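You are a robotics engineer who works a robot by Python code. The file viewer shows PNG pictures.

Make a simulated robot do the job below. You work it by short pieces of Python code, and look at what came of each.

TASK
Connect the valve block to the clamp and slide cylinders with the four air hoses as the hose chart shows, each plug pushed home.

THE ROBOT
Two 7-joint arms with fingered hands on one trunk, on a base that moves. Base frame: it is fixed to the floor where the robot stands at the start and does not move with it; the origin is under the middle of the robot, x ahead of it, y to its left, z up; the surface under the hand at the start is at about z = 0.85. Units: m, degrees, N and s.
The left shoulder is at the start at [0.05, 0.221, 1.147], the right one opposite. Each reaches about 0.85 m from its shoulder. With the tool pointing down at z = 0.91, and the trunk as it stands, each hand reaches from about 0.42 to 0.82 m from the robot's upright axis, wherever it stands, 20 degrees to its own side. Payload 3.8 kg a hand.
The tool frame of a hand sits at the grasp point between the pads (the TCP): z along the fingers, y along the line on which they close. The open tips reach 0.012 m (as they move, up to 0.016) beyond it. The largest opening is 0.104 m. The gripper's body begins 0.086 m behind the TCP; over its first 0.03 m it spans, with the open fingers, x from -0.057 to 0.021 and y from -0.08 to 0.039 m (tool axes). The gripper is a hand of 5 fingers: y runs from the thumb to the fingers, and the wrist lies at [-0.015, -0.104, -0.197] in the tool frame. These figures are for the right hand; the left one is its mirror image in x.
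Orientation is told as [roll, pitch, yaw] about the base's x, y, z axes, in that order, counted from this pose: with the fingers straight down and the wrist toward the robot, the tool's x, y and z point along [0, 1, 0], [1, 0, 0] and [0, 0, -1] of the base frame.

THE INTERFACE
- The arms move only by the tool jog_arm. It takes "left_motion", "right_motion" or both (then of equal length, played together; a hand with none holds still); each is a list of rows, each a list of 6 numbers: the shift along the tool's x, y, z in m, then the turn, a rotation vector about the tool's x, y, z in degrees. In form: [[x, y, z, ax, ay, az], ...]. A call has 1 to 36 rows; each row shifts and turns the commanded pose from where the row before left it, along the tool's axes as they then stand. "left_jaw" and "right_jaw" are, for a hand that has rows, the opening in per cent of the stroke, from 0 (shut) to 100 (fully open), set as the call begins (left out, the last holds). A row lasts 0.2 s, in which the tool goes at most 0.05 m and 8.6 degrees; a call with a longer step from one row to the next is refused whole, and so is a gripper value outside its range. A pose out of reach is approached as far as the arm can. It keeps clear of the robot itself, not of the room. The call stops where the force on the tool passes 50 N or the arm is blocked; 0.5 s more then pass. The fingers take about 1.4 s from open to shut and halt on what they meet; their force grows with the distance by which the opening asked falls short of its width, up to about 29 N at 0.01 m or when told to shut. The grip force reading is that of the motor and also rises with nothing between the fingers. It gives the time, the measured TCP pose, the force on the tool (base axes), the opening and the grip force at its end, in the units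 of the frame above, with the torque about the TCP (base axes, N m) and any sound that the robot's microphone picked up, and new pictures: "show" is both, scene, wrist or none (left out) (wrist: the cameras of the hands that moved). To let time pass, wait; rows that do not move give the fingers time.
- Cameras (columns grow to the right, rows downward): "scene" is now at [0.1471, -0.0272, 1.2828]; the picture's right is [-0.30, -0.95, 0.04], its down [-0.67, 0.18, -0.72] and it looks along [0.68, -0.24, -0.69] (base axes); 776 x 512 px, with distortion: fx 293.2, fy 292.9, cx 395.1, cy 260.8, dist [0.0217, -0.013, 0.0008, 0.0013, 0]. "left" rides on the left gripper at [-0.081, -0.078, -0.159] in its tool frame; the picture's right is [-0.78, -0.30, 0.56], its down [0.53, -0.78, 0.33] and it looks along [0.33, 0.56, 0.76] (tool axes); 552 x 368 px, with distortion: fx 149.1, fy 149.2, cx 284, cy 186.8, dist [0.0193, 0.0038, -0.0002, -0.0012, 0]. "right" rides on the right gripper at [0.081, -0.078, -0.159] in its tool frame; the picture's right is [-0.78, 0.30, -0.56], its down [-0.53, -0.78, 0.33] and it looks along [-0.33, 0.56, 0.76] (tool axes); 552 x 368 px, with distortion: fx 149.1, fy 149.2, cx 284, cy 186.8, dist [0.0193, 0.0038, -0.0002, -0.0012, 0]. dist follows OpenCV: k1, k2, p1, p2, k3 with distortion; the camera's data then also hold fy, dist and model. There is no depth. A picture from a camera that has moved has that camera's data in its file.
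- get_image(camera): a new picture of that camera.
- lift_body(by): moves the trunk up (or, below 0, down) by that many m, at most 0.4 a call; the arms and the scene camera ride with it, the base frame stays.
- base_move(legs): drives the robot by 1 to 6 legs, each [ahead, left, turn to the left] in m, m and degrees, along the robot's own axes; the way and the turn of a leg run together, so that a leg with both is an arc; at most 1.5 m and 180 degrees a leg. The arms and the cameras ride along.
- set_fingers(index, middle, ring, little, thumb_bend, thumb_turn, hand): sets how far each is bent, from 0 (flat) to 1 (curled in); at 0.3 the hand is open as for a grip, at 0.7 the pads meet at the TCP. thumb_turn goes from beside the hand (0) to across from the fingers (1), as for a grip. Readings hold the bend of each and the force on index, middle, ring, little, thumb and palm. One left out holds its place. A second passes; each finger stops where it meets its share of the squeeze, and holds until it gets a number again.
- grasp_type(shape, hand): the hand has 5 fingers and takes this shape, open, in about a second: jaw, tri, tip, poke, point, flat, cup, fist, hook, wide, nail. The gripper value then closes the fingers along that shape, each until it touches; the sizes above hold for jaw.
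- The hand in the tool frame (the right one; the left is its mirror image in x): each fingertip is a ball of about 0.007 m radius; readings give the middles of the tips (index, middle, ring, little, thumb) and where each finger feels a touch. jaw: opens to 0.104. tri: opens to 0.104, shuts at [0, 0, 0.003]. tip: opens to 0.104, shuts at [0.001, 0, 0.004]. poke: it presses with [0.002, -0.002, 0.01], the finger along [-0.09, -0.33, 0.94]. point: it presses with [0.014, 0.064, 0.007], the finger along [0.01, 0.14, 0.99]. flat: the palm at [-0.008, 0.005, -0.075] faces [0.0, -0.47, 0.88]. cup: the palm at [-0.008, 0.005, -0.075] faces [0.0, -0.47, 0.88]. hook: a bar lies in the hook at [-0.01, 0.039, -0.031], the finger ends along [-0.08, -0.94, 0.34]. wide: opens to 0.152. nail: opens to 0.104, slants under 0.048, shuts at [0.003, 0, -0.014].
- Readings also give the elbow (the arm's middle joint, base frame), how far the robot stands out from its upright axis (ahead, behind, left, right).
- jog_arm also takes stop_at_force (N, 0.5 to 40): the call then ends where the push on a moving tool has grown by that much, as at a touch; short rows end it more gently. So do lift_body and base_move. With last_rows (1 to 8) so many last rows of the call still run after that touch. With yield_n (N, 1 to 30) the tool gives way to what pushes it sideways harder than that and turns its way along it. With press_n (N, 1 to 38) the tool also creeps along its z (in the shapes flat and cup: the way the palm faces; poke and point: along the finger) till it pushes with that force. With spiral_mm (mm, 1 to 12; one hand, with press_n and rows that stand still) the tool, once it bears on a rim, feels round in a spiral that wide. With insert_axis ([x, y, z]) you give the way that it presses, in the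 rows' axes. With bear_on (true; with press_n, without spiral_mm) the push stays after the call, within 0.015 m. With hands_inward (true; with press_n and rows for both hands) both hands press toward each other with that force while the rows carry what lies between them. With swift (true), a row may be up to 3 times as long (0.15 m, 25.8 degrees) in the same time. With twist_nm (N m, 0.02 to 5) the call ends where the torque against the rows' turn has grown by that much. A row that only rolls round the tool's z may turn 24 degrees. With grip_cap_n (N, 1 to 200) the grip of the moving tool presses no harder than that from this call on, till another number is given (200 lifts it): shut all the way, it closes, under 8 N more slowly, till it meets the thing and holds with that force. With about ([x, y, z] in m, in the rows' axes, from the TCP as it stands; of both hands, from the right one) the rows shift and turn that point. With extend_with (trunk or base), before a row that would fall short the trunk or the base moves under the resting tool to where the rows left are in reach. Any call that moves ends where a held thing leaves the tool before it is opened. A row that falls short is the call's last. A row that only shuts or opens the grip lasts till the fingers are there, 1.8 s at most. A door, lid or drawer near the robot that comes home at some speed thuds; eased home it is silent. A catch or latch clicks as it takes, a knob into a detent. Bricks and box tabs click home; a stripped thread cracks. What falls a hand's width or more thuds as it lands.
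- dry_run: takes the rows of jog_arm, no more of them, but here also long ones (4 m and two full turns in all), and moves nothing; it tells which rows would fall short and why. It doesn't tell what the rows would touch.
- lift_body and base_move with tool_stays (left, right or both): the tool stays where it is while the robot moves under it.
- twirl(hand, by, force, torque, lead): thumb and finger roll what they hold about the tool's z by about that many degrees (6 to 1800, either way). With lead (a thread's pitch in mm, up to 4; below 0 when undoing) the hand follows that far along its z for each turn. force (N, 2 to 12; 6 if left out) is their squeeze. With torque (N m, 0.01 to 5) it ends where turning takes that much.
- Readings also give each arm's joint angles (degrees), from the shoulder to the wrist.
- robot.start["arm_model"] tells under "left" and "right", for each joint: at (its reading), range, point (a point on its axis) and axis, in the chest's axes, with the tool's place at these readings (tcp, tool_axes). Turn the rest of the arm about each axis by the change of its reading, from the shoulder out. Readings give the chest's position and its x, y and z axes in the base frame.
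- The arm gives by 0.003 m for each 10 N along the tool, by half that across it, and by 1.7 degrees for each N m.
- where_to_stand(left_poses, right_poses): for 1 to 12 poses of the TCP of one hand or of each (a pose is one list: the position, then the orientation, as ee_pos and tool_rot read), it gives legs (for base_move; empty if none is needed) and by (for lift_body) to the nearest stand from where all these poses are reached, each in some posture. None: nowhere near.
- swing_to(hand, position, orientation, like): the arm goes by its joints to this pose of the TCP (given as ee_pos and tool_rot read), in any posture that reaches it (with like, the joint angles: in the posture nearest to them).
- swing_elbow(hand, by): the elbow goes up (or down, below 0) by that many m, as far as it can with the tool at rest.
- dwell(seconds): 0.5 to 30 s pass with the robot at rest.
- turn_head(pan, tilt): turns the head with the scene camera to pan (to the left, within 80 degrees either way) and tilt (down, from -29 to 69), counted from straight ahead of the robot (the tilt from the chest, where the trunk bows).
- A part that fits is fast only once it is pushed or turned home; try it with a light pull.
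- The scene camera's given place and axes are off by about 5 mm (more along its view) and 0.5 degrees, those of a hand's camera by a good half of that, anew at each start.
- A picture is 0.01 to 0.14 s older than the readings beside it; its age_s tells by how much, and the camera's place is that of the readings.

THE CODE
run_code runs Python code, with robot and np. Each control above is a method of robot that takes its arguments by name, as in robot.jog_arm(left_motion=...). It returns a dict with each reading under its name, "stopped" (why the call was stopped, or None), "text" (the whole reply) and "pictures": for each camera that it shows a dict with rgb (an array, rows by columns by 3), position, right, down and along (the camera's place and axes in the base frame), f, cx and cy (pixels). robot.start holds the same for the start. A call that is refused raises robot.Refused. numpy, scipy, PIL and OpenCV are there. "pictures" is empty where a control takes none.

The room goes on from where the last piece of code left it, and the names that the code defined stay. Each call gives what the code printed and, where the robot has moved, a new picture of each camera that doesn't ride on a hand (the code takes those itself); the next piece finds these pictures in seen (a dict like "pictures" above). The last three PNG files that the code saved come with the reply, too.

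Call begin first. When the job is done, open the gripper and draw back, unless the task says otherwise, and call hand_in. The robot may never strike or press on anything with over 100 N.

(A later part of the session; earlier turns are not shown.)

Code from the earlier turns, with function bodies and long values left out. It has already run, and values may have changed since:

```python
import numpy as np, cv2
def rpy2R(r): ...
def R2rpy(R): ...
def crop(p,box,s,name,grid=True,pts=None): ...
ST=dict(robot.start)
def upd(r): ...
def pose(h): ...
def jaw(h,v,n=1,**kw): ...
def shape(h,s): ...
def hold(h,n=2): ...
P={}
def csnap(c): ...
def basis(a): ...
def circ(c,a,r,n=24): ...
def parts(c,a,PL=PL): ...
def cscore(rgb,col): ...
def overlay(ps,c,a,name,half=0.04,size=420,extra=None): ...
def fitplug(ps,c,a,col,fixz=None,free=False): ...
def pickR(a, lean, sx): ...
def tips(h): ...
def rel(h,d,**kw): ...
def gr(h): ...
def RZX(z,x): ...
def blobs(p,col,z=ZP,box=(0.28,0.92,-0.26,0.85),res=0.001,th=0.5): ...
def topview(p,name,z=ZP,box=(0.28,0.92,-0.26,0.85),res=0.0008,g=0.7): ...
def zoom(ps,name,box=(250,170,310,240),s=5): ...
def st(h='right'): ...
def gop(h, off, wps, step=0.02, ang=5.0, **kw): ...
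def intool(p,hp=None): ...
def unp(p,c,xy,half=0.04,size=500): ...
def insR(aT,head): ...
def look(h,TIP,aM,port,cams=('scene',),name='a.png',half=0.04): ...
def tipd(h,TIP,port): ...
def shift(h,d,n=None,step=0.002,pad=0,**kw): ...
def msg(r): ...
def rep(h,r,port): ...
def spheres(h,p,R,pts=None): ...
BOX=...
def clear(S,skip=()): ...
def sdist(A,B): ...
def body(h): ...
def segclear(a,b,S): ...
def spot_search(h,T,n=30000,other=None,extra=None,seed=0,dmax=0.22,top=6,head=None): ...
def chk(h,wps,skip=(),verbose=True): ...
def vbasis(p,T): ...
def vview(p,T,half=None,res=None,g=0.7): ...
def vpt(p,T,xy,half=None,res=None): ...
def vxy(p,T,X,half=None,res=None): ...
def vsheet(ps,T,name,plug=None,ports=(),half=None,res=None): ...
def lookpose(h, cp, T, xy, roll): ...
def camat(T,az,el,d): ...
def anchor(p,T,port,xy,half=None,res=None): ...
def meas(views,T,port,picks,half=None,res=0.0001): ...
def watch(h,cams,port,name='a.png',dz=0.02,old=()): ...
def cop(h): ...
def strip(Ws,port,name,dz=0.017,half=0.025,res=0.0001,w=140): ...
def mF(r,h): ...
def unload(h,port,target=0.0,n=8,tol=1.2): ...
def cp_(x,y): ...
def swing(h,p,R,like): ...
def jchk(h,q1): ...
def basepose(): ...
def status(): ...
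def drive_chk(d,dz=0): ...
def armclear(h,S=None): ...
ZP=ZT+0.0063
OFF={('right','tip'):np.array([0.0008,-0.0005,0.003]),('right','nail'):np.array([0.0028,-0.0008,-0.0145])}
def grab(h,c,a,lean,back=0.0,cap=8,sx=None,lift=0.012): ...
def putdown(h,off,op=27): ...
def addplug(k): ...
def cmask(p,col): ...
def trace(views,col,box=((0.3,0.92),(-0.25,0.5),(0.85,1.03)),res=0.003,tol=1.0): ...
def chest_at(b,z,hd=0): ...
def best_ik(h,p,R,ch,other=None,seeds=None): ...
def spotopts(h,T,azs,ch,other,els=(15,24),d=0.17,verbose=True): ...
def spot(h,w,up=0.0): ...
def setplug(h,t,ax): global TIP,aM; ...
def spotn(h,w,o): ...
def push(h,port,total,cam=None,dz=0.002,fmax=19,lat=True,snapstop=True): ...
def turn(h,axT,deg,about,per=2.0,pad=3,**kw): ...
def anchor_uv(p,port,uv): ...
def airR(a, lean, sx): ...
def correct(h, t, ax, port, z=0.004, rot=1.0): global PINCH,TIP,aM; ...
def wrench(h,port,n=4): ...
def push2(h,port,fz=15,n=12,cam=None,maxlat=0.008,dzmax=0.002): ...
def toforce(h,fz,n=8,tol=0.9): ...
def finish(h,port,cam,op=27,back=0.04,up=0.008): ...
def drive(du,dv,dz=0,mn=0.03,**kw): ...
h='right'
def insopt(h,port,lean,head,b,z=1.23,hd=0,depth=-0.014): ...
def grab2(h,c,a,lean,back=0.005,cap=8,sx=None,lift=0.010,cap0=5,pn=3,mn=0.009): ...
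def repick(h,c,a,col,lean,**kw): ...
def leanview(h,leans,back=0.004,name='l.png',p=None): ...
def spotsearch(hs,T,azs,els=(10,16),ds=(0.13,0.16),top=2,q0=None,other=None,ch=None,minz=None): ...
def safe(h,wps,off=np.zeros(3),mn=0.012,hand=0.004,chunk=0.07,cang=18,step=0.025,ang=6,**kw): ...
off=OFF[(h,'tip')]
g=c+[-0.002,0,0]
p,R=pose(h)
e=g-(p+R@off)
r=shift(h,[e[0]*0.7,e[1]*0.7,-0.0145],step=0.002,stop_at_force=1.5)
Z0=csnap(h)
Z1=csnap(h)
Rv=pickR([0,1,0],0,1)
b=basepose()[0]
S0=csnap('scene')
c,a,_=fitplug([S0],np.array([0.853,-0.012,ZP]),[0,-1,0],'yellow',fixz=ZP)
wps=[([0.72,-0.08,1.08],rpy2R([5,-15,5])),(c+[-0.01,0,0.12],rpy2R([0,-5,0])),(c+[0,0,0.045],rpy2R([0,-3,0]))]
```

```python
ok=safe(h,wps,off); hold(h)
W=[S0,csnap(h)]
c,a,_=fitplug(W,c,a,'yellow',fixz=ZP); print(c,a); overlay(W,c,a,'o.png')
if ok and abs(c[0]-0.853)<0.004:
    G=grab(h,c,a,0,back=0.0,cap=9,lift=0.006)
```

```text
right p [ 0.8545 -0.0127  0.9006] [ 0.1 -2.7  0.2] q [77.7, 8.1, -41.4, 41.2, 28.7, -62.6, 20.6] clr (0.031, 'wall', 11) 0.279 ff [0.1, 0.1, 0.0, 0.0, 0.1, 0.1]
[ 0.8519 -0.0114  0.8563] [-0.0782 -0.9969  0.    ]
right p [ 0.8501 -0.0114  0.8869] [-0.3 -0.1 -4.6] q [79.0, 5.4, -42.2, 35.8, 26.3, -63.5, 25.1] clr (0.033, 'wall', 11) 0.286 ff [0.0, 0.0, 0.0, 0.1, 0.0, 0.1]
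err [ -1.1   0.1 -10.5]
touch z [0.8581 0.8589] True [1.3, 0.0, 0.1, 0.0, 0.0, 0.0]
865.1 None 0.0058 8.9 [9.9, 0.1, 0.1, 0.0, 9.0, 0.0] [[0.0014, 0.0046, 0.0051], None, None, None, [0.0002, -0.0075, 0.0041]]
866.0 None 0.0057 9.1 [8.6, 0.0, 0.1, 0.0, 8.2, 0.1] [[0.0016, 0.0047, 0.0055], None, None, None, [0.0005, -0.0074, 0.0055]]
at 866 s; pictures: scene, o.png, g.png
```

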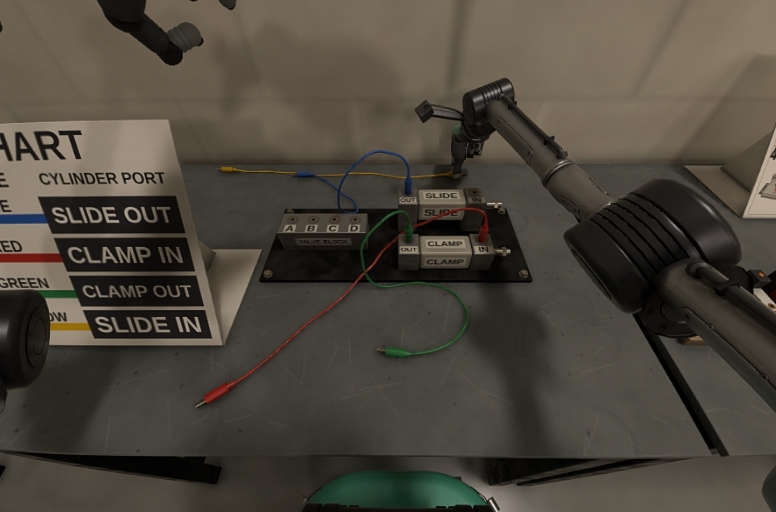

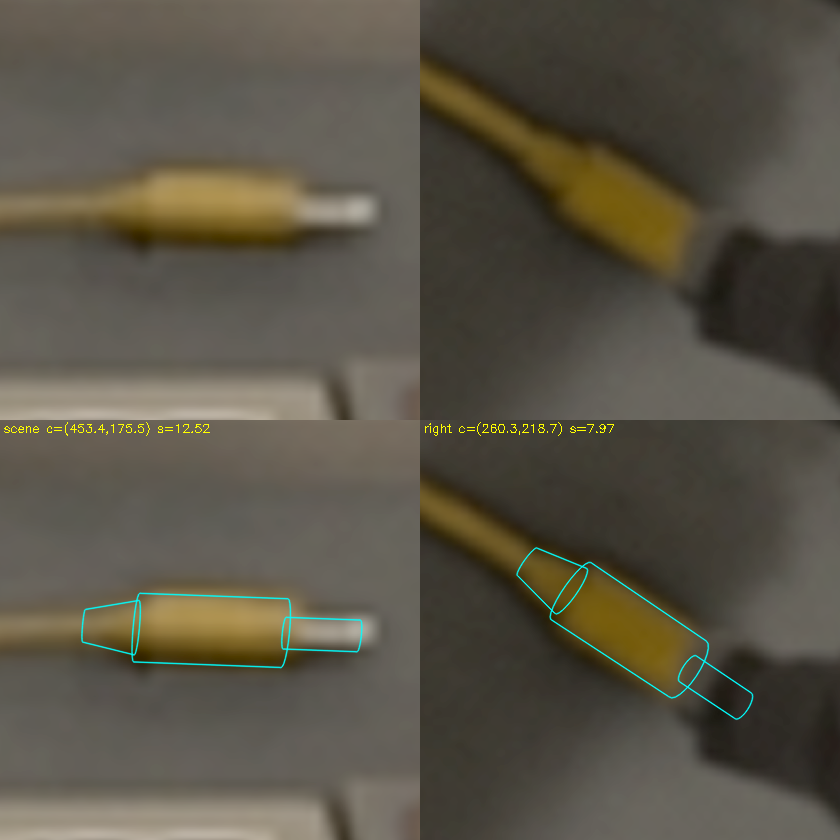

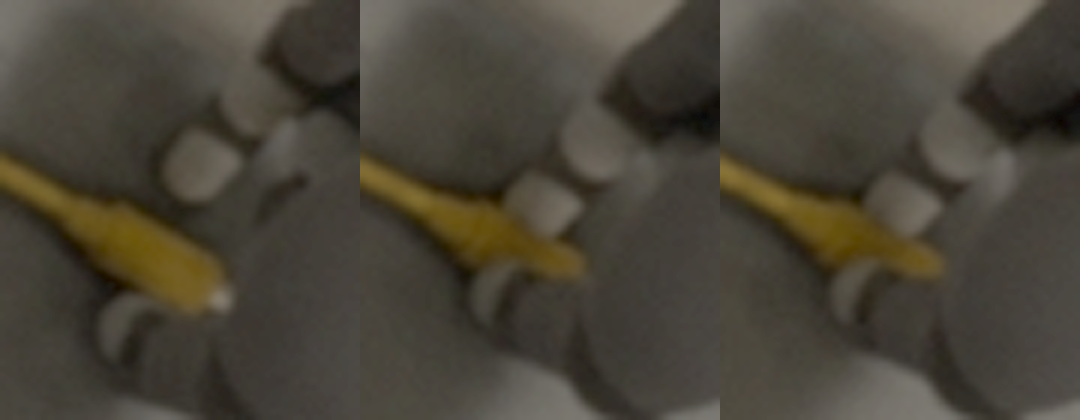

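```python
Rv=pickR([0,-1,0],0,-1)
ok=safe(h,[([0.838,-0.09,0.865],Rv)],off,step=0.02); st(h); p1=csnap('scene')
ok=safe(h,[([0.833,-0.15,0.865],Rv),([0.833,-0.195,0.865],Rv)],off,step=0.02); st(h); p2=csnap('scene')
crop(p1,(200,140,420,230),5,'a.png'); crop(p2,(200,140,420,230),5,'b.png')
```

```text
right p [ 0.8371 -0.0899  0.8651] [-0.2 -0.1 -0. ] q [71.8, 16.2, -37.5, 45.9, 32.2, -62.9, 13.9] clr (0.045, 'wall', 11) 0.34 ff [8.6, 0.0, 0.0, 0.1, 8.2, 0.0]
867.8 None 0.0052 8.7 [8.6, 0.0, 0.0, 0.1, 8.2, 0.0] [[0.0013, 0.0049, 0.0058], None, None, None, [0.0005, -0.0081, 0.0053]]
right p [ 0.8337 -0.1953  0.8658] [ 0.6 -0.1 -0. ] q [72.2, 23.6, -31.8, 40.9, 39.2, -60.7, 0.3] clr (0.048, 'wall', 11) 0.36 ff [8.5, 0.0, 0.0, 0.0, 8.2, 0.0]
870.1 None 0.0052 9.1 [8.5, 0.0, 0.0, 0.0, 8.2, 0.0] [[0.0017, 0.0041, 0.0056], None, None, None, [0.0006, -0.0078, 0.0046]]
at 870 s; pictures: scene, a.png, b.png
```

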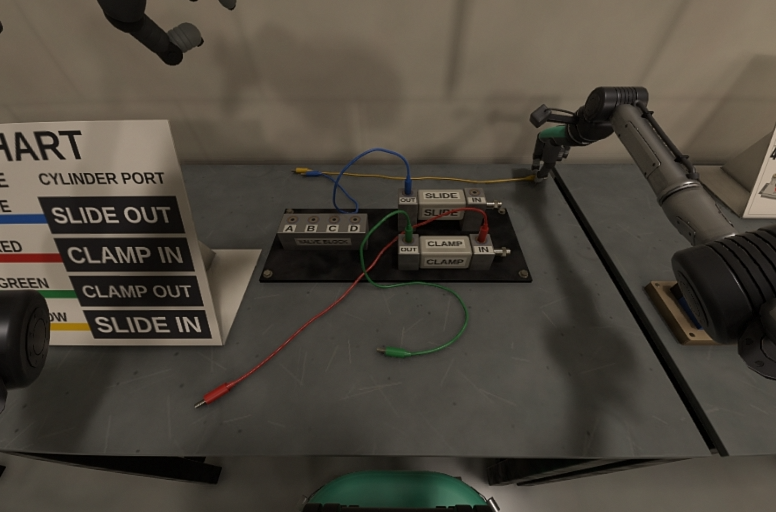

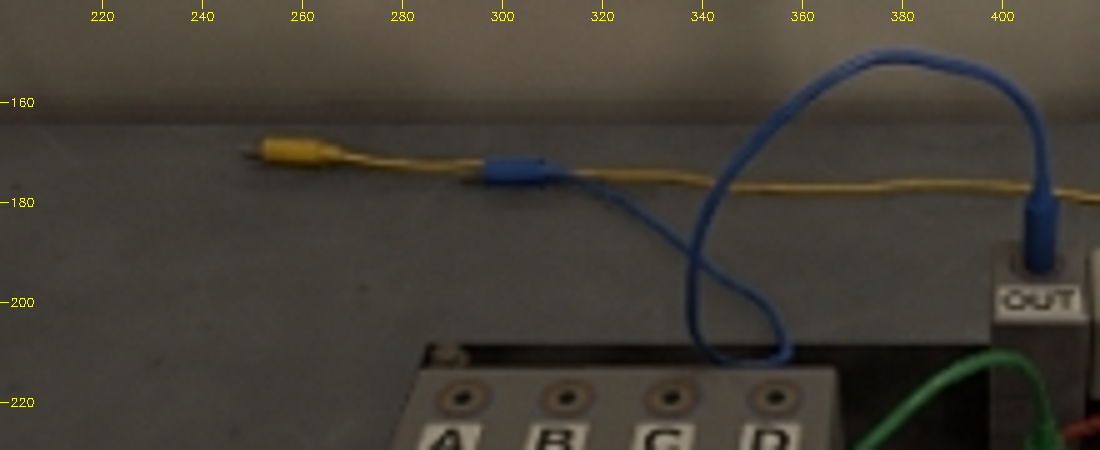

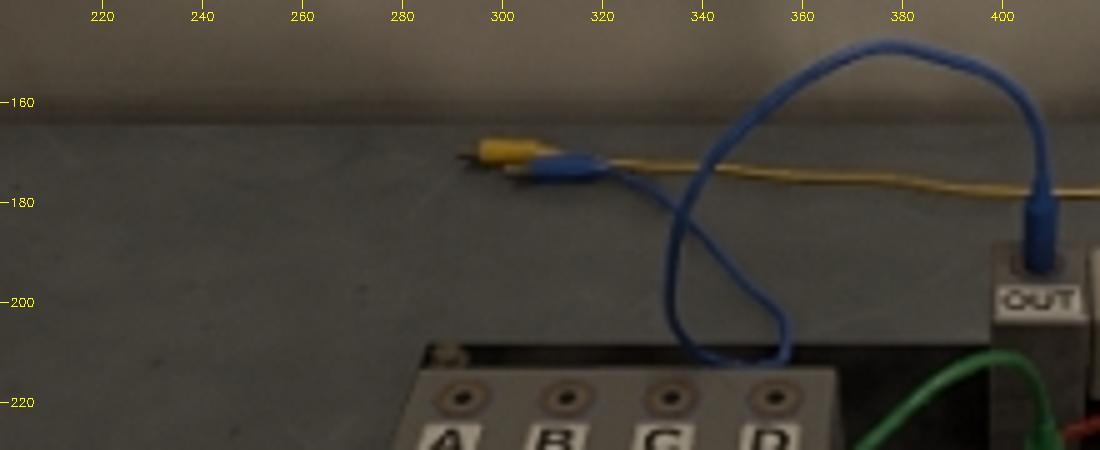

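```python
putdown(h,off,op=26)
ok=safe(h,[([0.80,-0.19,0.98],rpy2R([0,-8,0])),([0.68,-0.12,1.14],rpy2R([5,-20,5]))],off)
# left hand up and back so that it clears the chart when the base goes left
wl=[([0.48,0.38,1.27],rpy2R([15,-25,-40]))]
ok=safe('left',wl); upd(robot.swing_elbow(hand='left',by=0.08)); status()
for t in (0.07,0.14,0.21):
    for hh in ('left','right'):
        S=body(hh); S[:,1]+=t; print(t,hh,list(clear(S).items())[:2])
```

```text
right p [ 0.6801 -0.1208  1.1391] [  5.  -20.1   5.1] q [63.4, 43.0, -16.2, 109.2, 48.3, -88.2, 24.6] clr (0.056, 'other', 20) 0.275 ff [0.0, 0.0, 0.1, 0.0, 0.0, 0.0]
left p [0.4797 0.3805 1.272 ] [ 15.2 -25.2 -40. ] q [71.9, 60.8, 4.8, 126.9, 89.3, -99.0, 10.0] clr (0.173, 'chart', 20) 0.385 ff [0.0, 0.0, 0.0, 0.1, 0.0, 0.0]
base (array([0.0963, 0.1319]), -0.6000000000000014) chest [0.1054 0.1301 1.151 ] [-0.221, 0.235]
left [0.4793 0.3795 1.271 ] [ 15. -25. -40.] [72.7, 87.2, -7.0, 127.3, 104.2, -75.1, 7.2] [('chart', (0.173, 0)), ('table', (0.261, 20)), ('foot', (0.328, 20))]
right [ 0.6783 -0.1208  1.1416] [  5. -20.   5.] [62.7, 43.4, -16.4, 109.3, 48.4, -87.6, 24.8] [('other', (0.06, 20)), ('table', (0.122, 20)), ('wall', (0.204, 4))]
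arm-arm 0.383
0.07 left [('chart', (0.173, 0)), ('table', (0.261, 20))]
0.07 right [('other', (0.07, 20)), ('table', (0.122, 20))]
0.14 left [('chart', (0.173, 0)), ('table', (0.261, 20))]
0.14 right [('other', (0.108, 20)), ('table', (0.122, 20))]
0.21 left [('chart', (0.173, 0)), ('table', (0.261, 20))]
0.21 right [('table', (0.122, 20)), ('other', (0.162, 20))]
at 885 s; pictures: scene
```

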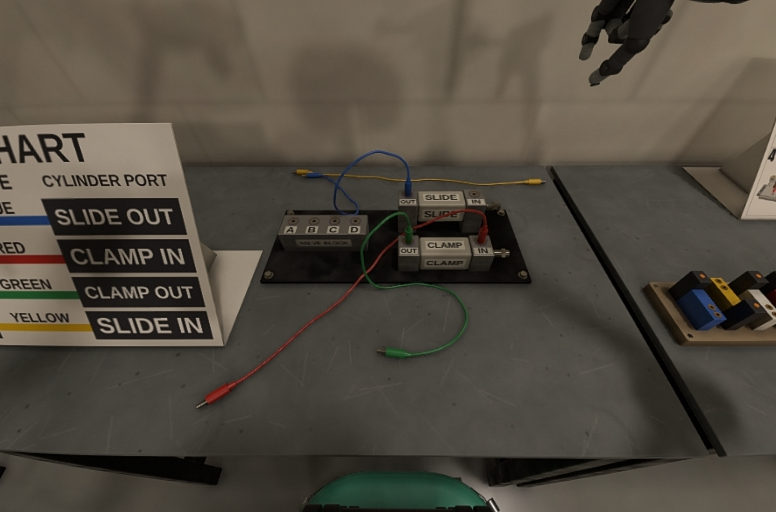

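```python
drive(0,0.25,0,mn=0.03)
S0=csnap('scene'); topview(S0,'t.png',box=(0.62,0.93,0.05,0.5),res=0.0004)
wps=[([0.76,0.22,1.12],rpy2R([0,-18,0])),([0.83,0.31,1.03],rpy2R([0,-14,-5])),([0.84,0.30,0.93],rpy2R([0,-12,-15]))]
chk(h,wps)
```

```text
None 
base (array([0.0925, 0.3797]), -0.5) chest [0.1058 0.3794 1.1507] [-0.223, 0.233]
left [0.4802 0.6287 1.2704] [ 15. -25. -40.] [72.9, 86.9, -7.1, 127.1, 104.1, -75.3, 7.2] [('chart', (0.172, 0)), ('table', (0.261, 20)), ('foot', (0.336, 20))]
right [0.6772 0.129  1.1412] [  5. -20.   5.] [62.8, 43.4, -16.4, 109.3, 48.4, -87.6, 24.8] [('table', (0.123, 20)), ('plugSO', (0.167, 0)), ('plugCO', (0.192, 3))]
arm-arm 0.382
chk [('wall', (0.037, 4)), ('table', (0.074, 0)), ('chart', (0.077, 19))] arm-arm 0.285 ikerr 0.0 q [ 74.   4. -49.  54.   9. -71.  52.] | every row is in reach
at 888 s; pictures: scene, t.png
```

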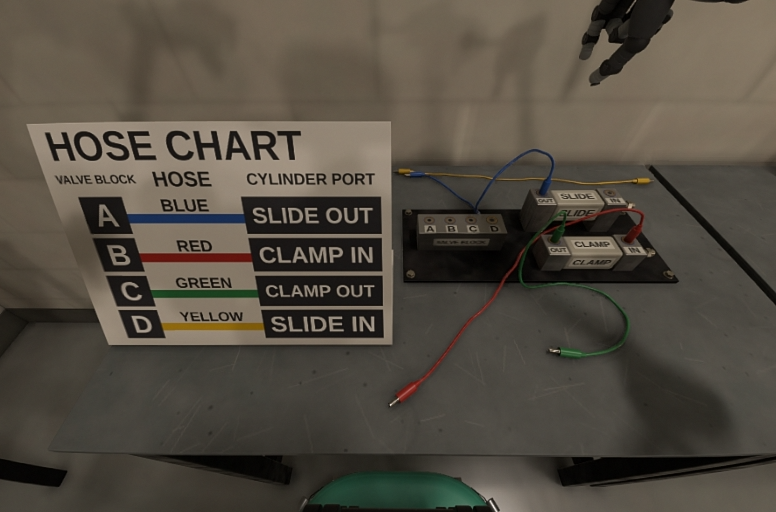

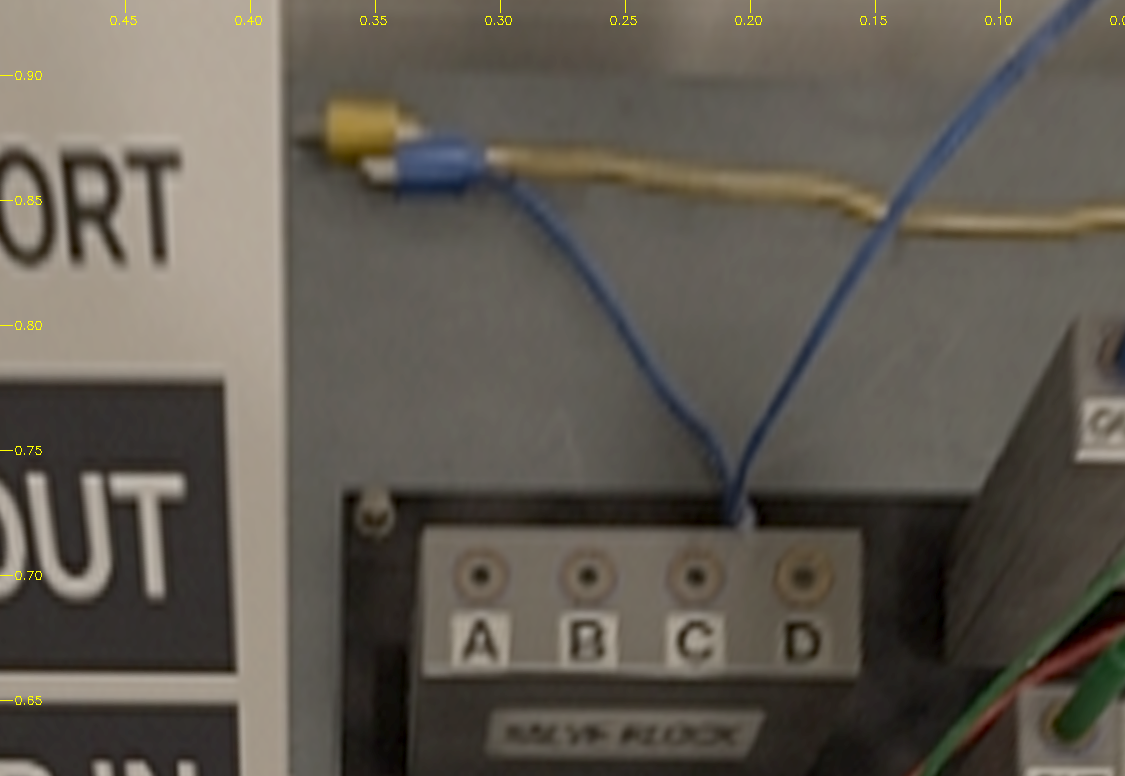

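```python
jaw(h,3,1,grip_cap_n=8)
Rs=rpy2R([0,-14,-8])
wps=[([0.76,0.22,1.12],rpy2R([0,-18,0])),([0.835,0.27,1.03],Rs),([0.835,0.243,0.90],Rs)]
ok=safe(h,wps,off); hold(h)
pr=csnap(h); topview(pr,'t.png',z=0.853,box=(0.72,0.93,0.17,0.45),res=0.0003); print(tips(h)[[0,4]])
crop(csnap('scene'),(360,110,600,250),5,'a.png')
```

```text
right p [0.8335 0.2417 0.9016] [  0.1 -14.   -7.8] q [66.2, 15.8, -45.6, 66.1, 13.6, -64.5, 43.2] clr (0.073, 'wall', 11) 0.401 ff [0.0, 0.1, 0.0, 0.0, 0.1, 0.1]
[[0.8427 0.2407 0.9035]
 [0.8251 0.2423 0.9   ]]
at 896 s; pictures: scene, t.png, a.png
```

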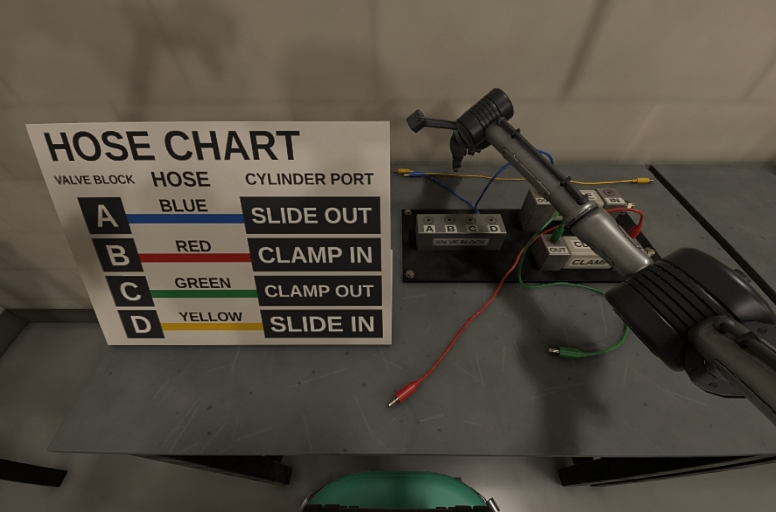

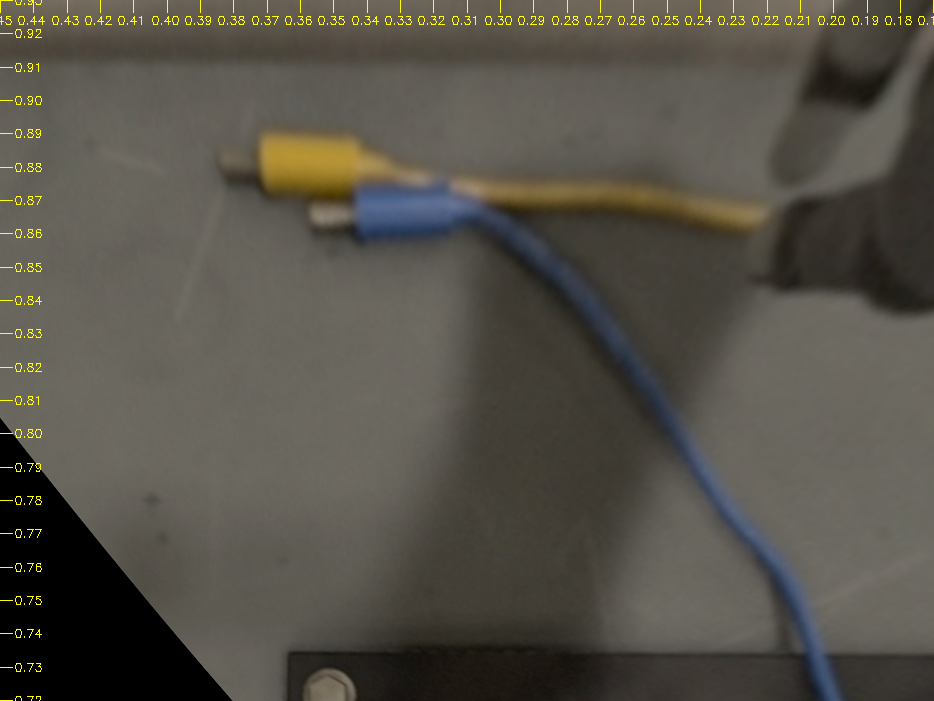

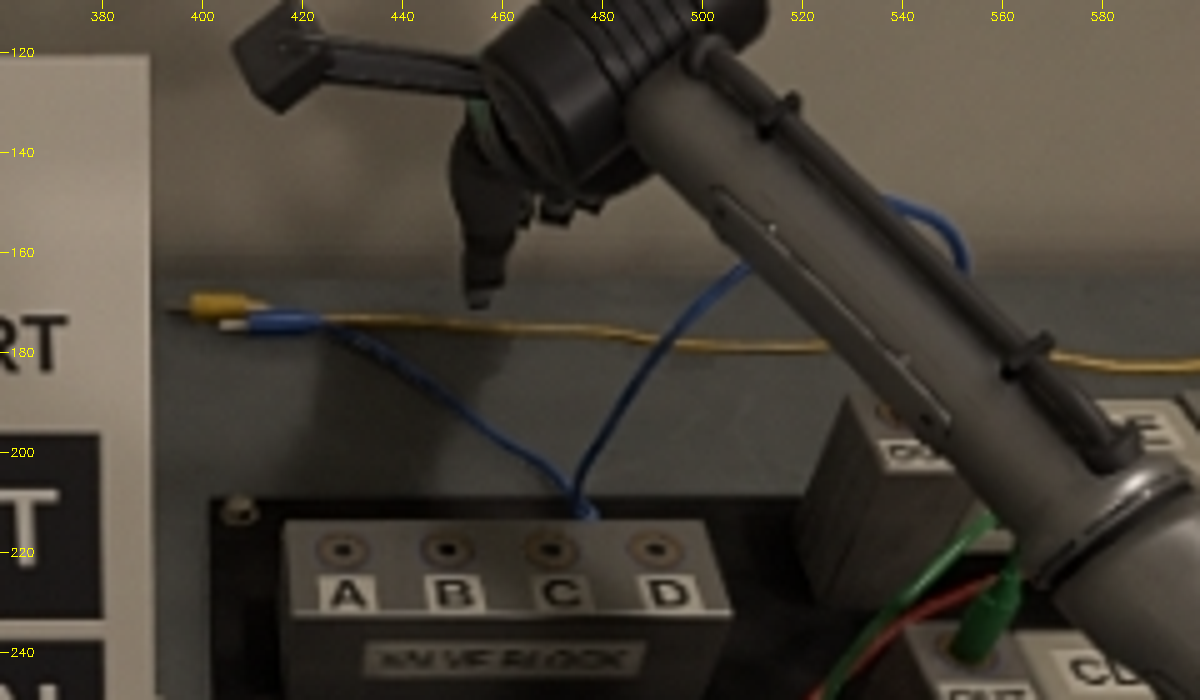

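```python
gop(h,off,[([0.841,0.245,0.868],Rs)],step=0.008,quiet=True,stop_at_force=3)
r=shift(h,[0,0,-0.012],step=0.002,stop_at_force=1.2); print(r['stopped'] is not None,tips(h)[[0,4]],r[h+'_finger forces'])
shift(h,[0,0,0.0007])
r=shift(h,[-0.03,0.045,0],step=0.006,stop_at_force=4); print(r['stopped'],tips(h)[[0,4]],r[h+'_finger forces']); hold(h)
topview(csnap(h),'t.png',z=0.853,box=(0.72,0.93,0.17,0.45),res=0.0004)
r=shift(h,[-0.025,0.02,0],step=0.006,stop_at_force=4); print(r['stopped'],tips(h)[[0,4]],r[h+'_finger forces']); hold(h)
topview(csnap(h),'t2.png',z=0.853,box=(0.72,0.93,0.17,0.45),res=0.0004)
```

```text
True [[0.8507 0.2463 0.8641]
 [0.8326 0.2482 0.8599]] [0.0, 0.0, 0.0, 0.1, 0.0, 0.0]
None [[0.8206 0.2911 0.8644]
 [0.8025 0.2929 0.8602]] [0.1, 0.1, 0.0, 0.1, 0.0, 0.0]
None [[0.7959 0.311  0.864 ]
 [0.7783 0.3129 0.8605]] [0.1, 0.1, 0.1, 0.0, 0.0, 0.0]
at 906 s; pictures: scene, t.png, t2.png
```

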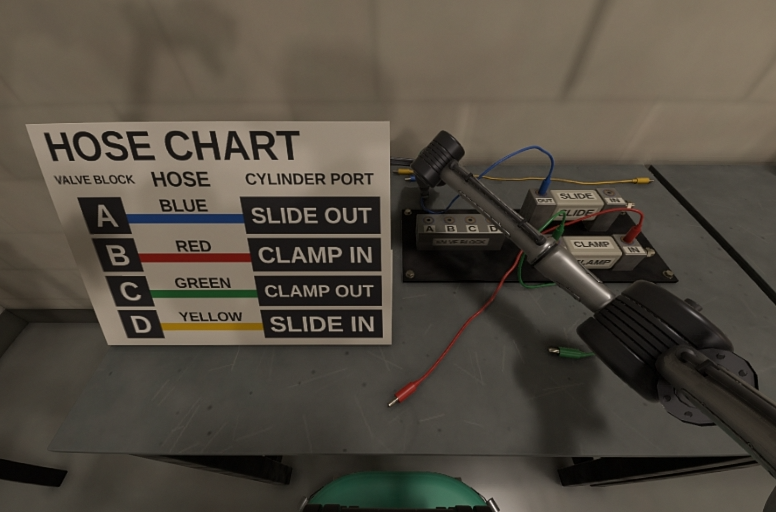

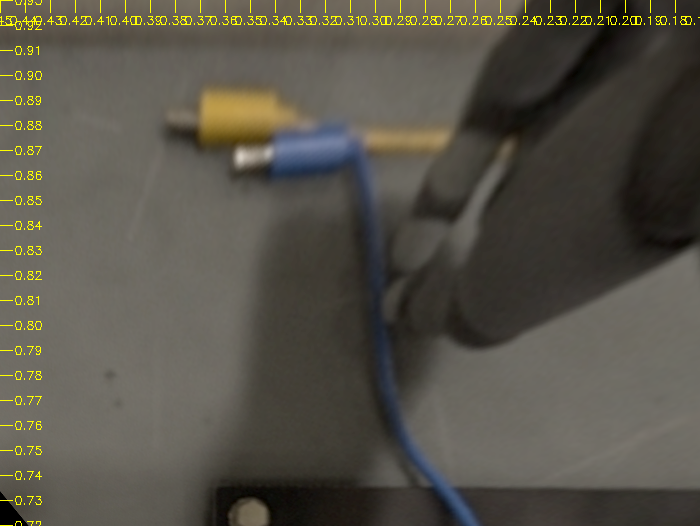

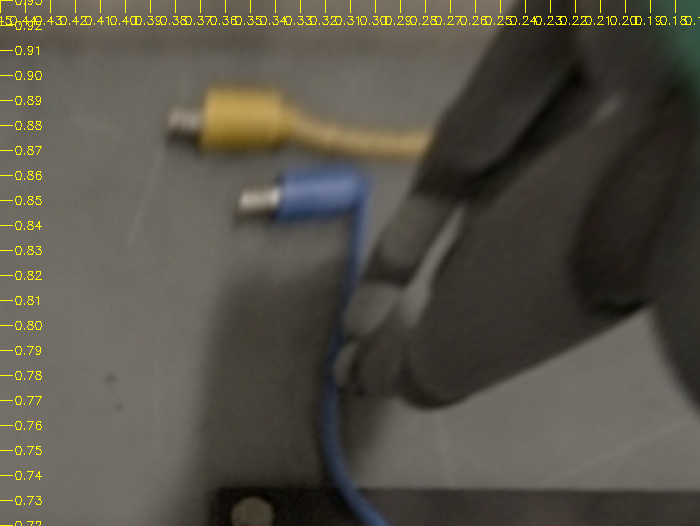

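```python
p,R=pose(h); print(armclear(h))
chk(h,[(p+[-0.012,0.045,0],R)])
r=shift(h,[-0.012,0.04,0],step=0.006,stop_at_force=4); print(r['stopped'],tips(h)[[0,4]],r[h+'_finger forces'],armclear(h)); hold(h)
topview(csnap(h),'t.png',z=0.853,box=(0.70,0.93,0.2,0.48),res=0.0004)
shift(h,[0.003,-0.005,0.0],step=0.005); shift(h,[0.02,-0.01,0.06],step=0.01); jaw(h,26); hold(h)
PR=csnap(h); topview(PR,'t2.png',z=0.855,box=(0.70,0.93,0.2,0.48),res=0.0004)
```

```text
(0.044, 'valve', 12)
chk [('plate', (0.004, 3)), ('table', (0.009, 0)), ('chart', (0.034, 14))] arm-arm 0.325 ikerr 0.0 q [ 60.   7. -51.  73.   1. -72.  55.] | every row is in reach
None [[0.7862 0.3505 0.8636]
 [0.7692 0.3538 0.8601]] [0.0, 0.0, 0.1, 0.1, 0.1, 0.0] (0.037, 'valve', 12)
at 913 s; pictures: scene, t.png, t2.png
```

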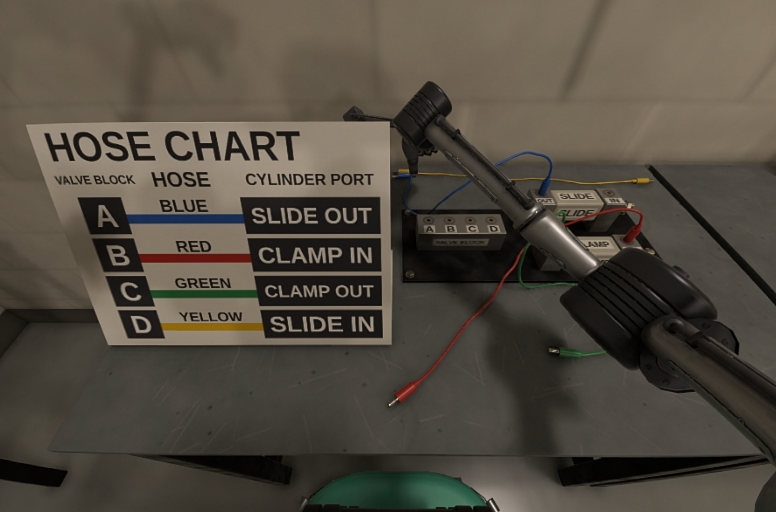

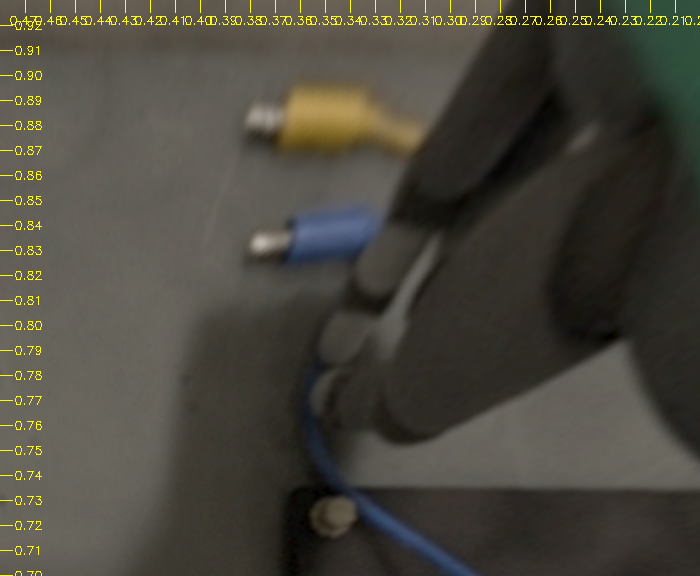

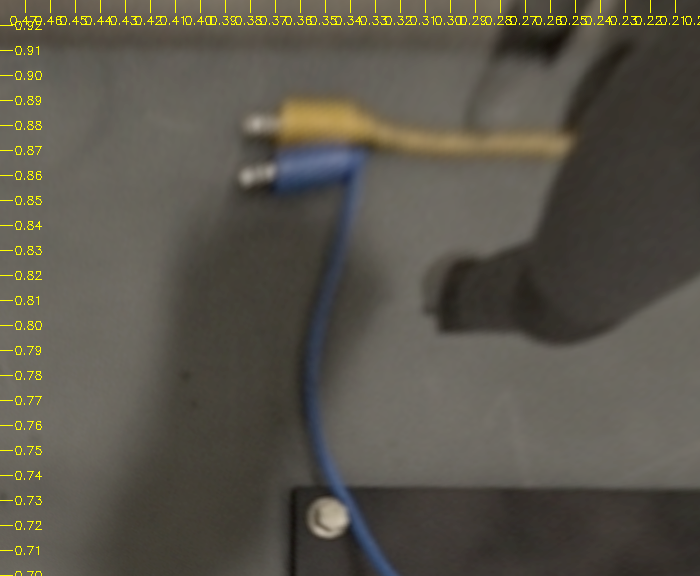

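```python
ok=safe(h,[([0.79,0.30,1.06],rpy2R([0,-18,0])),([0.68,0.13,1.15],rpy2R([5,-20,5]))],off)
upd(robot.swing_elbow(hand=h,by=0.03))
shape(h,'nail'); jaw(h,26); off=OFF[(h,'nail')]
b=basepose()[0]; drive(0.095-b[0],0.13-b[1],0.01,mn=0.03)
S0=csnap('scene'); topview(S0,'t.png',box=(0.26,0.93,-0.3,0.55))
c,a,_=fitplug([S0],np.array([0.833,-0.195,ZP]),[0,-1,0],'yellow',fixz=ZP); print(c,a)
```

```text
right p [0.68   0.1307 1.1494] [  5.  -19.7   4.9] q [64.4, 39.8, -14.9, 108.3, 46.2, -91.1, 23.3] clr (0.121, 'table', 20) 0.38 ff [0.0, 0.0, 0.0, 0.1, 0.1, 0.0]
None 
None 
base (array([0.098 , 0.1276]), -0.40000000000000213) chest [0.1053 0.13   1.1604] [-0.233, 0.223]
left [0.482  0.3796 1.2807] [ 15. -25. -40.] [69.1, 79.2, -1.5, 126.8, 99.1, -81.8, 8.4] [('chart', (0.18, 0)), ('table', (0.243, 20)), ('foot', (0.3, 20))]
right [ 0.6813 -0.1182  1.163 ] [  5. -20.   5.] [65.4, 43.3, -18.7, 107.9, 48.6, -87.9, 25.5] [('other', (0.076, 20)), ('table', (0.143, 20)), ('wall', (0.201, 4))]
arm-arm 0.378
[ 0.8323 -0.1974  0.8563] [ 0.0548 -0.9985  0.    ]
at 927 s; pictures: scene, t.png
```

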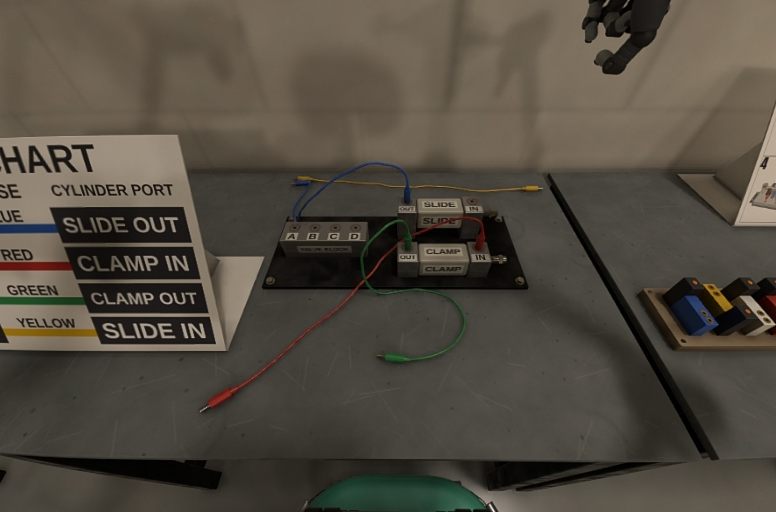

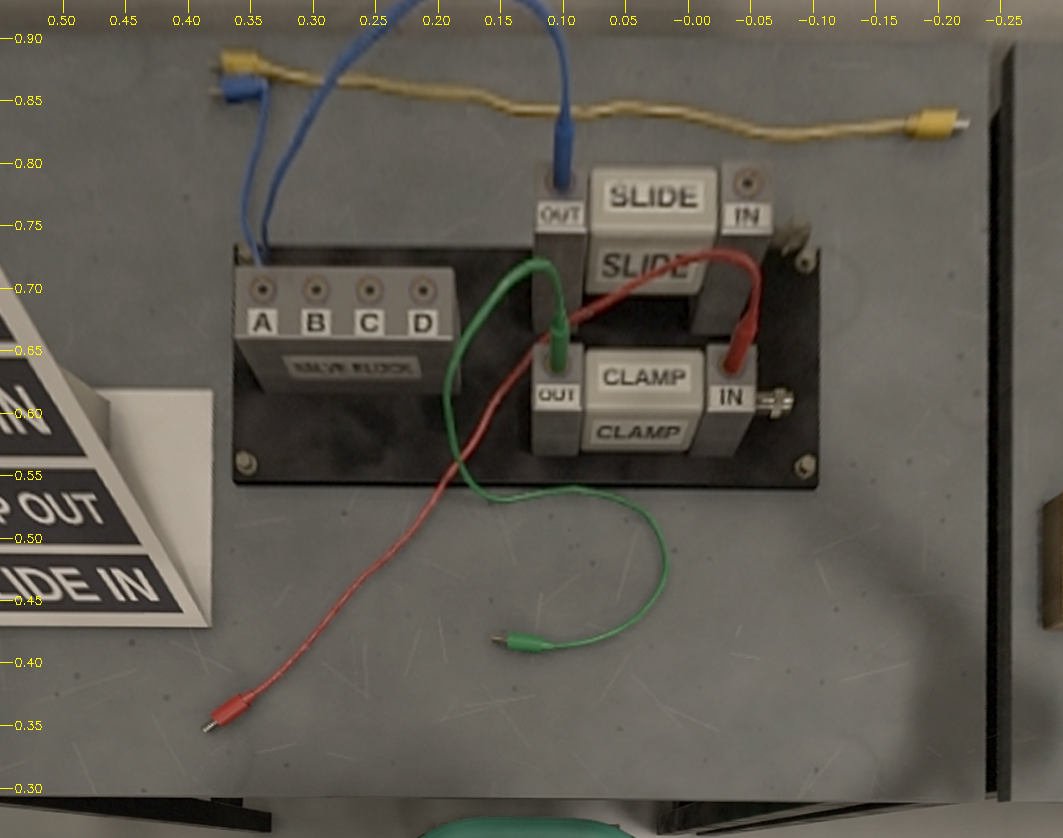

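```python
b=basepose()[0]
for head in (30,45,60,70,80,90):
    for lean in (28,35):
        r=insopt('right',P['SI'],lean,head,b,1.21,depth=-0.018); print(head,lean,r[0],r[1])
```

```text
30 28 (-0.008, 'plugCI', [26, 32, -41, 107, -20, -63, 136]) [('slide', (0.001, 5)), ('rod2', (0.005, 6))]
30 35 (0.003, 'plugCI', [30, 31, -41, 107, -13, -70, 129]) [('slide', (0.004, 5)), ('rod2', (0.01, 6))]
45 28 (0.008, 'plugCI', [28, 42, -43, 108, -6, -46, 131]) [('rod2', (-0.004, 6)), ('slide', (0.004, 5))]
45 35 (0.014, 'plugCI', [32, 42, -44, 108, 1, -53, 123]) [('rod2', (0.002, 6)), ('slide', (0.006, 1))]
60 28 (0.018, 'rod2', [39, 53, -54, 103, 10, -27, 126]) [('rod2', (-0.009, 6)), ('slide', (0.006, 1))]
60 35 (0.025, 'rod2', [41, 52, -53, 104, 18, -35, 114]) [('rod2', (-0.002, 6)), ('slide', (0.006, 1))]
70 28 (0.017, 'rod2', [59, 58, -77, 98, 16, -12, 128]) [('rod2', (-0.009, 6)), ('slide', (0.006, 1))]
70 35 (0.025, 'rod2', [55, 57, -68, 100, 35, -22, 104]) [('rod2', (-0.002, 6)), ('slide', (0.006, 1))]
80 28 (0.018, 'rod2', [23, 29, -15, 91, 70, -42, 33]) [('rod2', (-0.009, 6)), ('slide', (0.006, 1))]
80 35 (0.025, 'rod2', [30, 40, -27, 93, 67, -38, 44]) [('rod2', (-0.002, 6)), ('slide', (0.006, 1))]
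90 28 (0.019, 'rod2', [27, 18, -2, 82, 72, -61, 14]) [('rod2', (-0.004, 6)), ('slide', (0.006, 5))]
90 35 (0.026, 'rod2', [29, 24, -9, 85, 69, -58, 20]) [('rod2', (0.001, 6)), ('slide', (0.006, 1))]
at 927 s; pictures: none, as the robot has not moved
```

```python
tgt=P['SI']; T=tgt+[0,0,0.02]
BOX['archB']=([0.68,0.10,0.95],[0.72,0.24,1.025])
BOX['archG']=([0.56,0.10,0.92],[0.61,0.17,0.975])
BOX['archR']=([0.585,-0.025,0.92],[0.62,0.05,0.965])
ch=chest_at(b,1.21)
_,_,pI,RI=insopt('right',tgt,33,88,b,1.21,depth=0.005)
SI_=best_ik('right',pI,RI,ch)[2]
SP=spotsearch('left',T,(125,140,155,170),els=(14,22),ds=(0.15,0.19),q0=np.array([40,15,-20,100,30,-45,-50.]),other=SI_,ch=ch)
```

```text
az 125 clr 0.016 ('archB', 22, 0.19, (0.1, -0.6), 30) [0.7722 0.0546 1.0331] [ 72.  11. -87.] [ 52.   4. -44.  81.  16. -46. -69.]
 az 125 clr 0.016 ('archG', 22, 0.19, (0.1, -0.6), 45) [0.7591 0.034  1.0565] [ 85.  19. -89.] [ 52.   6. -49.  85.  12. -42. -75.]
 az 140 clr 0.018 ('archG', 22, 0.19, (0.1, -0.6), 45) [0.7434 0.0494 1.0565] [ 85.  19. -74.] [ 49.   0. -49.  87. -11. -54. -59.]
 az 140 clr 0.017 ('archG', 22, 0.19, (0.2, -0.9), 30) [0.7483 0.1002 1.0595] [ 78.   5. -63.] [ 44.  -0. -43.  90. -21. -56. -43.]
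 az 155 clr 0.043 ('archG', 22, 0.19, (0.2, -0.9), 45) [0.7143 0.0809 1.0869] [ 91.  11. -52.] [ 49.  -3. -55.  88. -37. -70. -37.]
 az 155 clr 0.043 ('archG', 22, 0.19, (0.6, -0.9), 30) [0.7114 0.0955 1.0875] [ 81.  -9. -56.] [ 39.  -2. -46.  96. -41. -58. -25.]
 az 170 clr 0.061 ('archR', 22, 0.19, (1.1, -0.8), 30) [0.6771 0.0732 1.1166] [ 87. -21. -53.] [ 42.  -2. -57.  95. -57. -66.  -5.]
 az 170 clr 0.057 ('archR', 14, 0.19, (1.1, -0.8), 30) [0.6544 0.0772 1.1106] [ 94. -26. -55.] [ 42.   3. -63.  97. -66. -68.   6.]
at 927 s; pictures: none, as the robot has not moved
```

```python
wA=lookpose('left',camat(T,168,20,0.18),T,(1.0,-0.8),30); print(wA[0],R2rpy(wA[1]))
wl=[([0.60,0.24,1.25],rpy2R([50,-25,-50])),(wA[0]+[-0.02,0.04,0.05],wA[1])]
chk('left',wl)
ok=safe('left',wl,mn=0.02)
ok=safe(h,[([0.80,-0.21,1.02],pickR(a,10,-1)),(c+[0,0,0.075],pickR(a,25,-1)),(c+[0,0.004,0.04],pickR(a,37,-1))],off); hold(h)
W=[S0,csnap('right')]
c,a,_=fitplug(W,c,a,'yellow',fixz=ZP); print(c,a)
overlay(W,c,a,'o.png'); status()
```

```text
[0.6863 0.0748 1.1069] [ 87.5933 -19.9664 -53.6356]
chk [('chart', (0.058, 20)), ('archG', (0.082, 15)), ('archR', (0.097, 15))] arm-arm 0.118 ikerr 0.0 q [ 92.  18. -87. 111. -15. -93.  14.] | every row is in reach
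left p [0.6655 0.1162 1.1584] [ 87.8 -20.  -54. ] q [92.6, 19.0, -87.3, 111.6, -14.2, -92.7, 14.2] clr (0.06, 'chart', 20) 0.119 ff [0.1, 0.1, 0.0, 0.1, 0.0, 0.0]
right p [ 0.8319 -0.194   0.8949] [-37.5   0.    3.3] q [72.0, 21.4, -51.8, 48.7, 10.8, -64.8, 10.2] clr (0.021, 'slide', 15) 0.143 ff [0.0, 0.1, 0.1, 0.1, 0.0, 0.0]
[ 0.8324 -0.1976  0.8563] [ 0.0182 -0.9998  0.    ]
base (array([0.098 , 0.1278]), -0.40000000000000213) chest [0.1057 0.1297 1.1598] [-0.233, 0.223]
left [0.6654 0.1166 1.1586] [ 87. -20. -54.] [92.6, 19.1, -87.2, 111.8, -14.1, -92.6, 14.2] [('chart', (0.06, 20)), ('archG', (0.084, 15)), ('archR', (0.1, 15))]
right [ 0.8332 -0.2047  0.885 ] [-37.  -0.   3.] [72.0, 21.4, -51.8, 48.7, 10.8, -64.8, 10.2] [('slide', (0.021, 15)), ('table', (0.027, 0)), ('wall', (0.036, 4))]
arm-arm 0.143
at 941 s; pictures: scene, o.png
```

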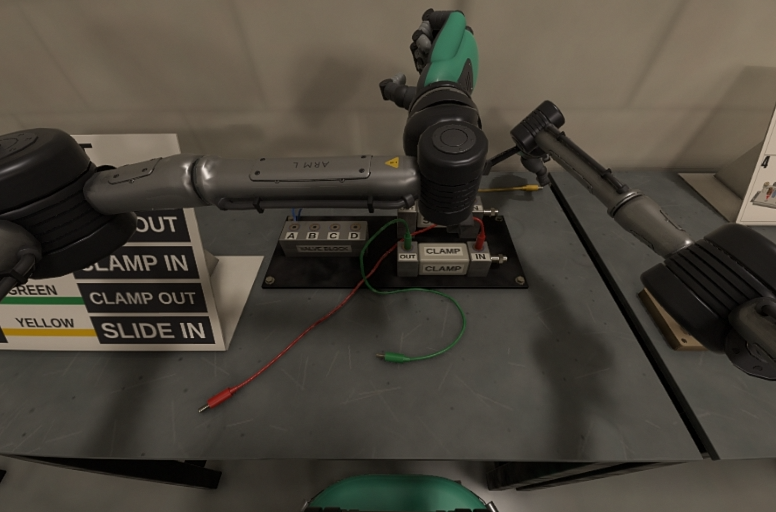

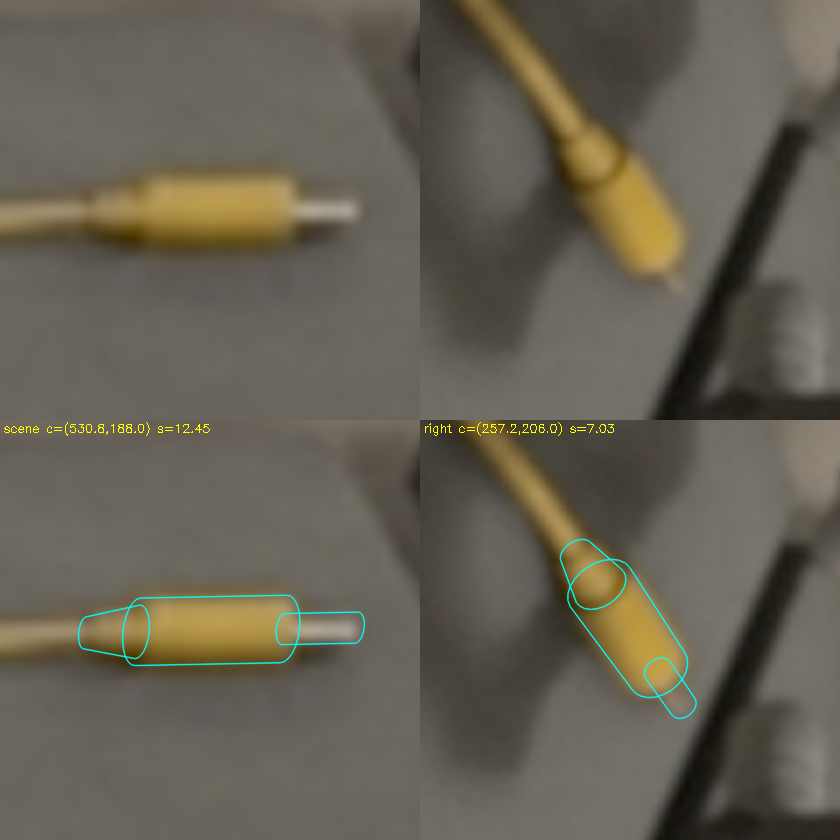

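```python
def firm(h,target=6.8,caps=(12,16,20)):
    Ws=[csnap(h)]
    for cap in caps:
        if min(ST[h+'_finger forces'][0],ST[h+'_finger forces'][4])>target-0.8 or ST[h+'_opening']<0.005: break
        r=jaw(h,0,2,grip_cap_n=cap); print(cap,end=' '); st(h); Ws.append(csnap(h))
    return Ws
G=grab2(h,c,a,38,back=0.007,cap=8,cap0=8,mn=0.006)
if G is not None:
    Ws=firm(h); leanview(h,(26,32,38,44),back=0.007)
```

```text
right p [ 0.8339 -0.1904  0.8815] [-37.9   0.    1.3] q [72.2, 18.9, -52.7, 44.8, 8.4, -64.3, 13.1] clr (0.017, 'slide', 15) 0.133 ff [0.0, 0.0, 0.0, 0.0, 0.0, 0.1]
err [ 0.9  0.  -9.9]
touch z [0.8581 0.8596] True [0.2, 0.0, 0.0, 0.1, 1.0, 0.1]
946.2 None 0.0271 0.0 [1.7, 0.1, 0.1, 0.0, 1.3, 0.1] [[0.0055, 0.0165, -0.0061], None, None, None, [0.0086, -0.0157, -0.008]]
[0.8579 0.8588] [ 0.7648 -0.7107  2.7   ]
948.3 None 0.008 8.1 [10.4, 0.0, 0.0, 0.1, 7.0, 0.0] [[0.0033, 0.0047, -0.0086], None, None, None, [0.0017, -0.008, -0.0112]]
[0.8583 0.8599] [1.5882 1.0477 2.8   ]
949.3 None 0.0083 3.6 [3.6, 0.0, 0.0, 0.0, 3.7, 0.0] [[0.0032, 0.005, -0.0118], None, None, None, [0.0022, -0.0064, -0.0132]]
950.4 None 0.0083 3.5 [3.6, 0.1, 0.0, 0.1, 3.5, 0.1] [[0.0026, 0.005, -0.0106], None, None, None, [0.0027, -0.0068, -0.0129]]
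12 951.0 None 0.0074 4.7 [4.6, 0.0, 0.0, 0.1, 4.6, 0.0] [[0.0017, 0.0058, -0.0108], None, None, None, [0.0019, -0.0079, -0.0124]]
16 951.7 None 0.0074 6.9 [7.3, 0.0, 0.1, 0.0, 7.3, 0.0] [[0.0006, 0.0056, -0.0102], None, None, None, [0.0007, -0.0078, -0.0101]]
at 952 s; pictures: scene, g.png, l.png
```

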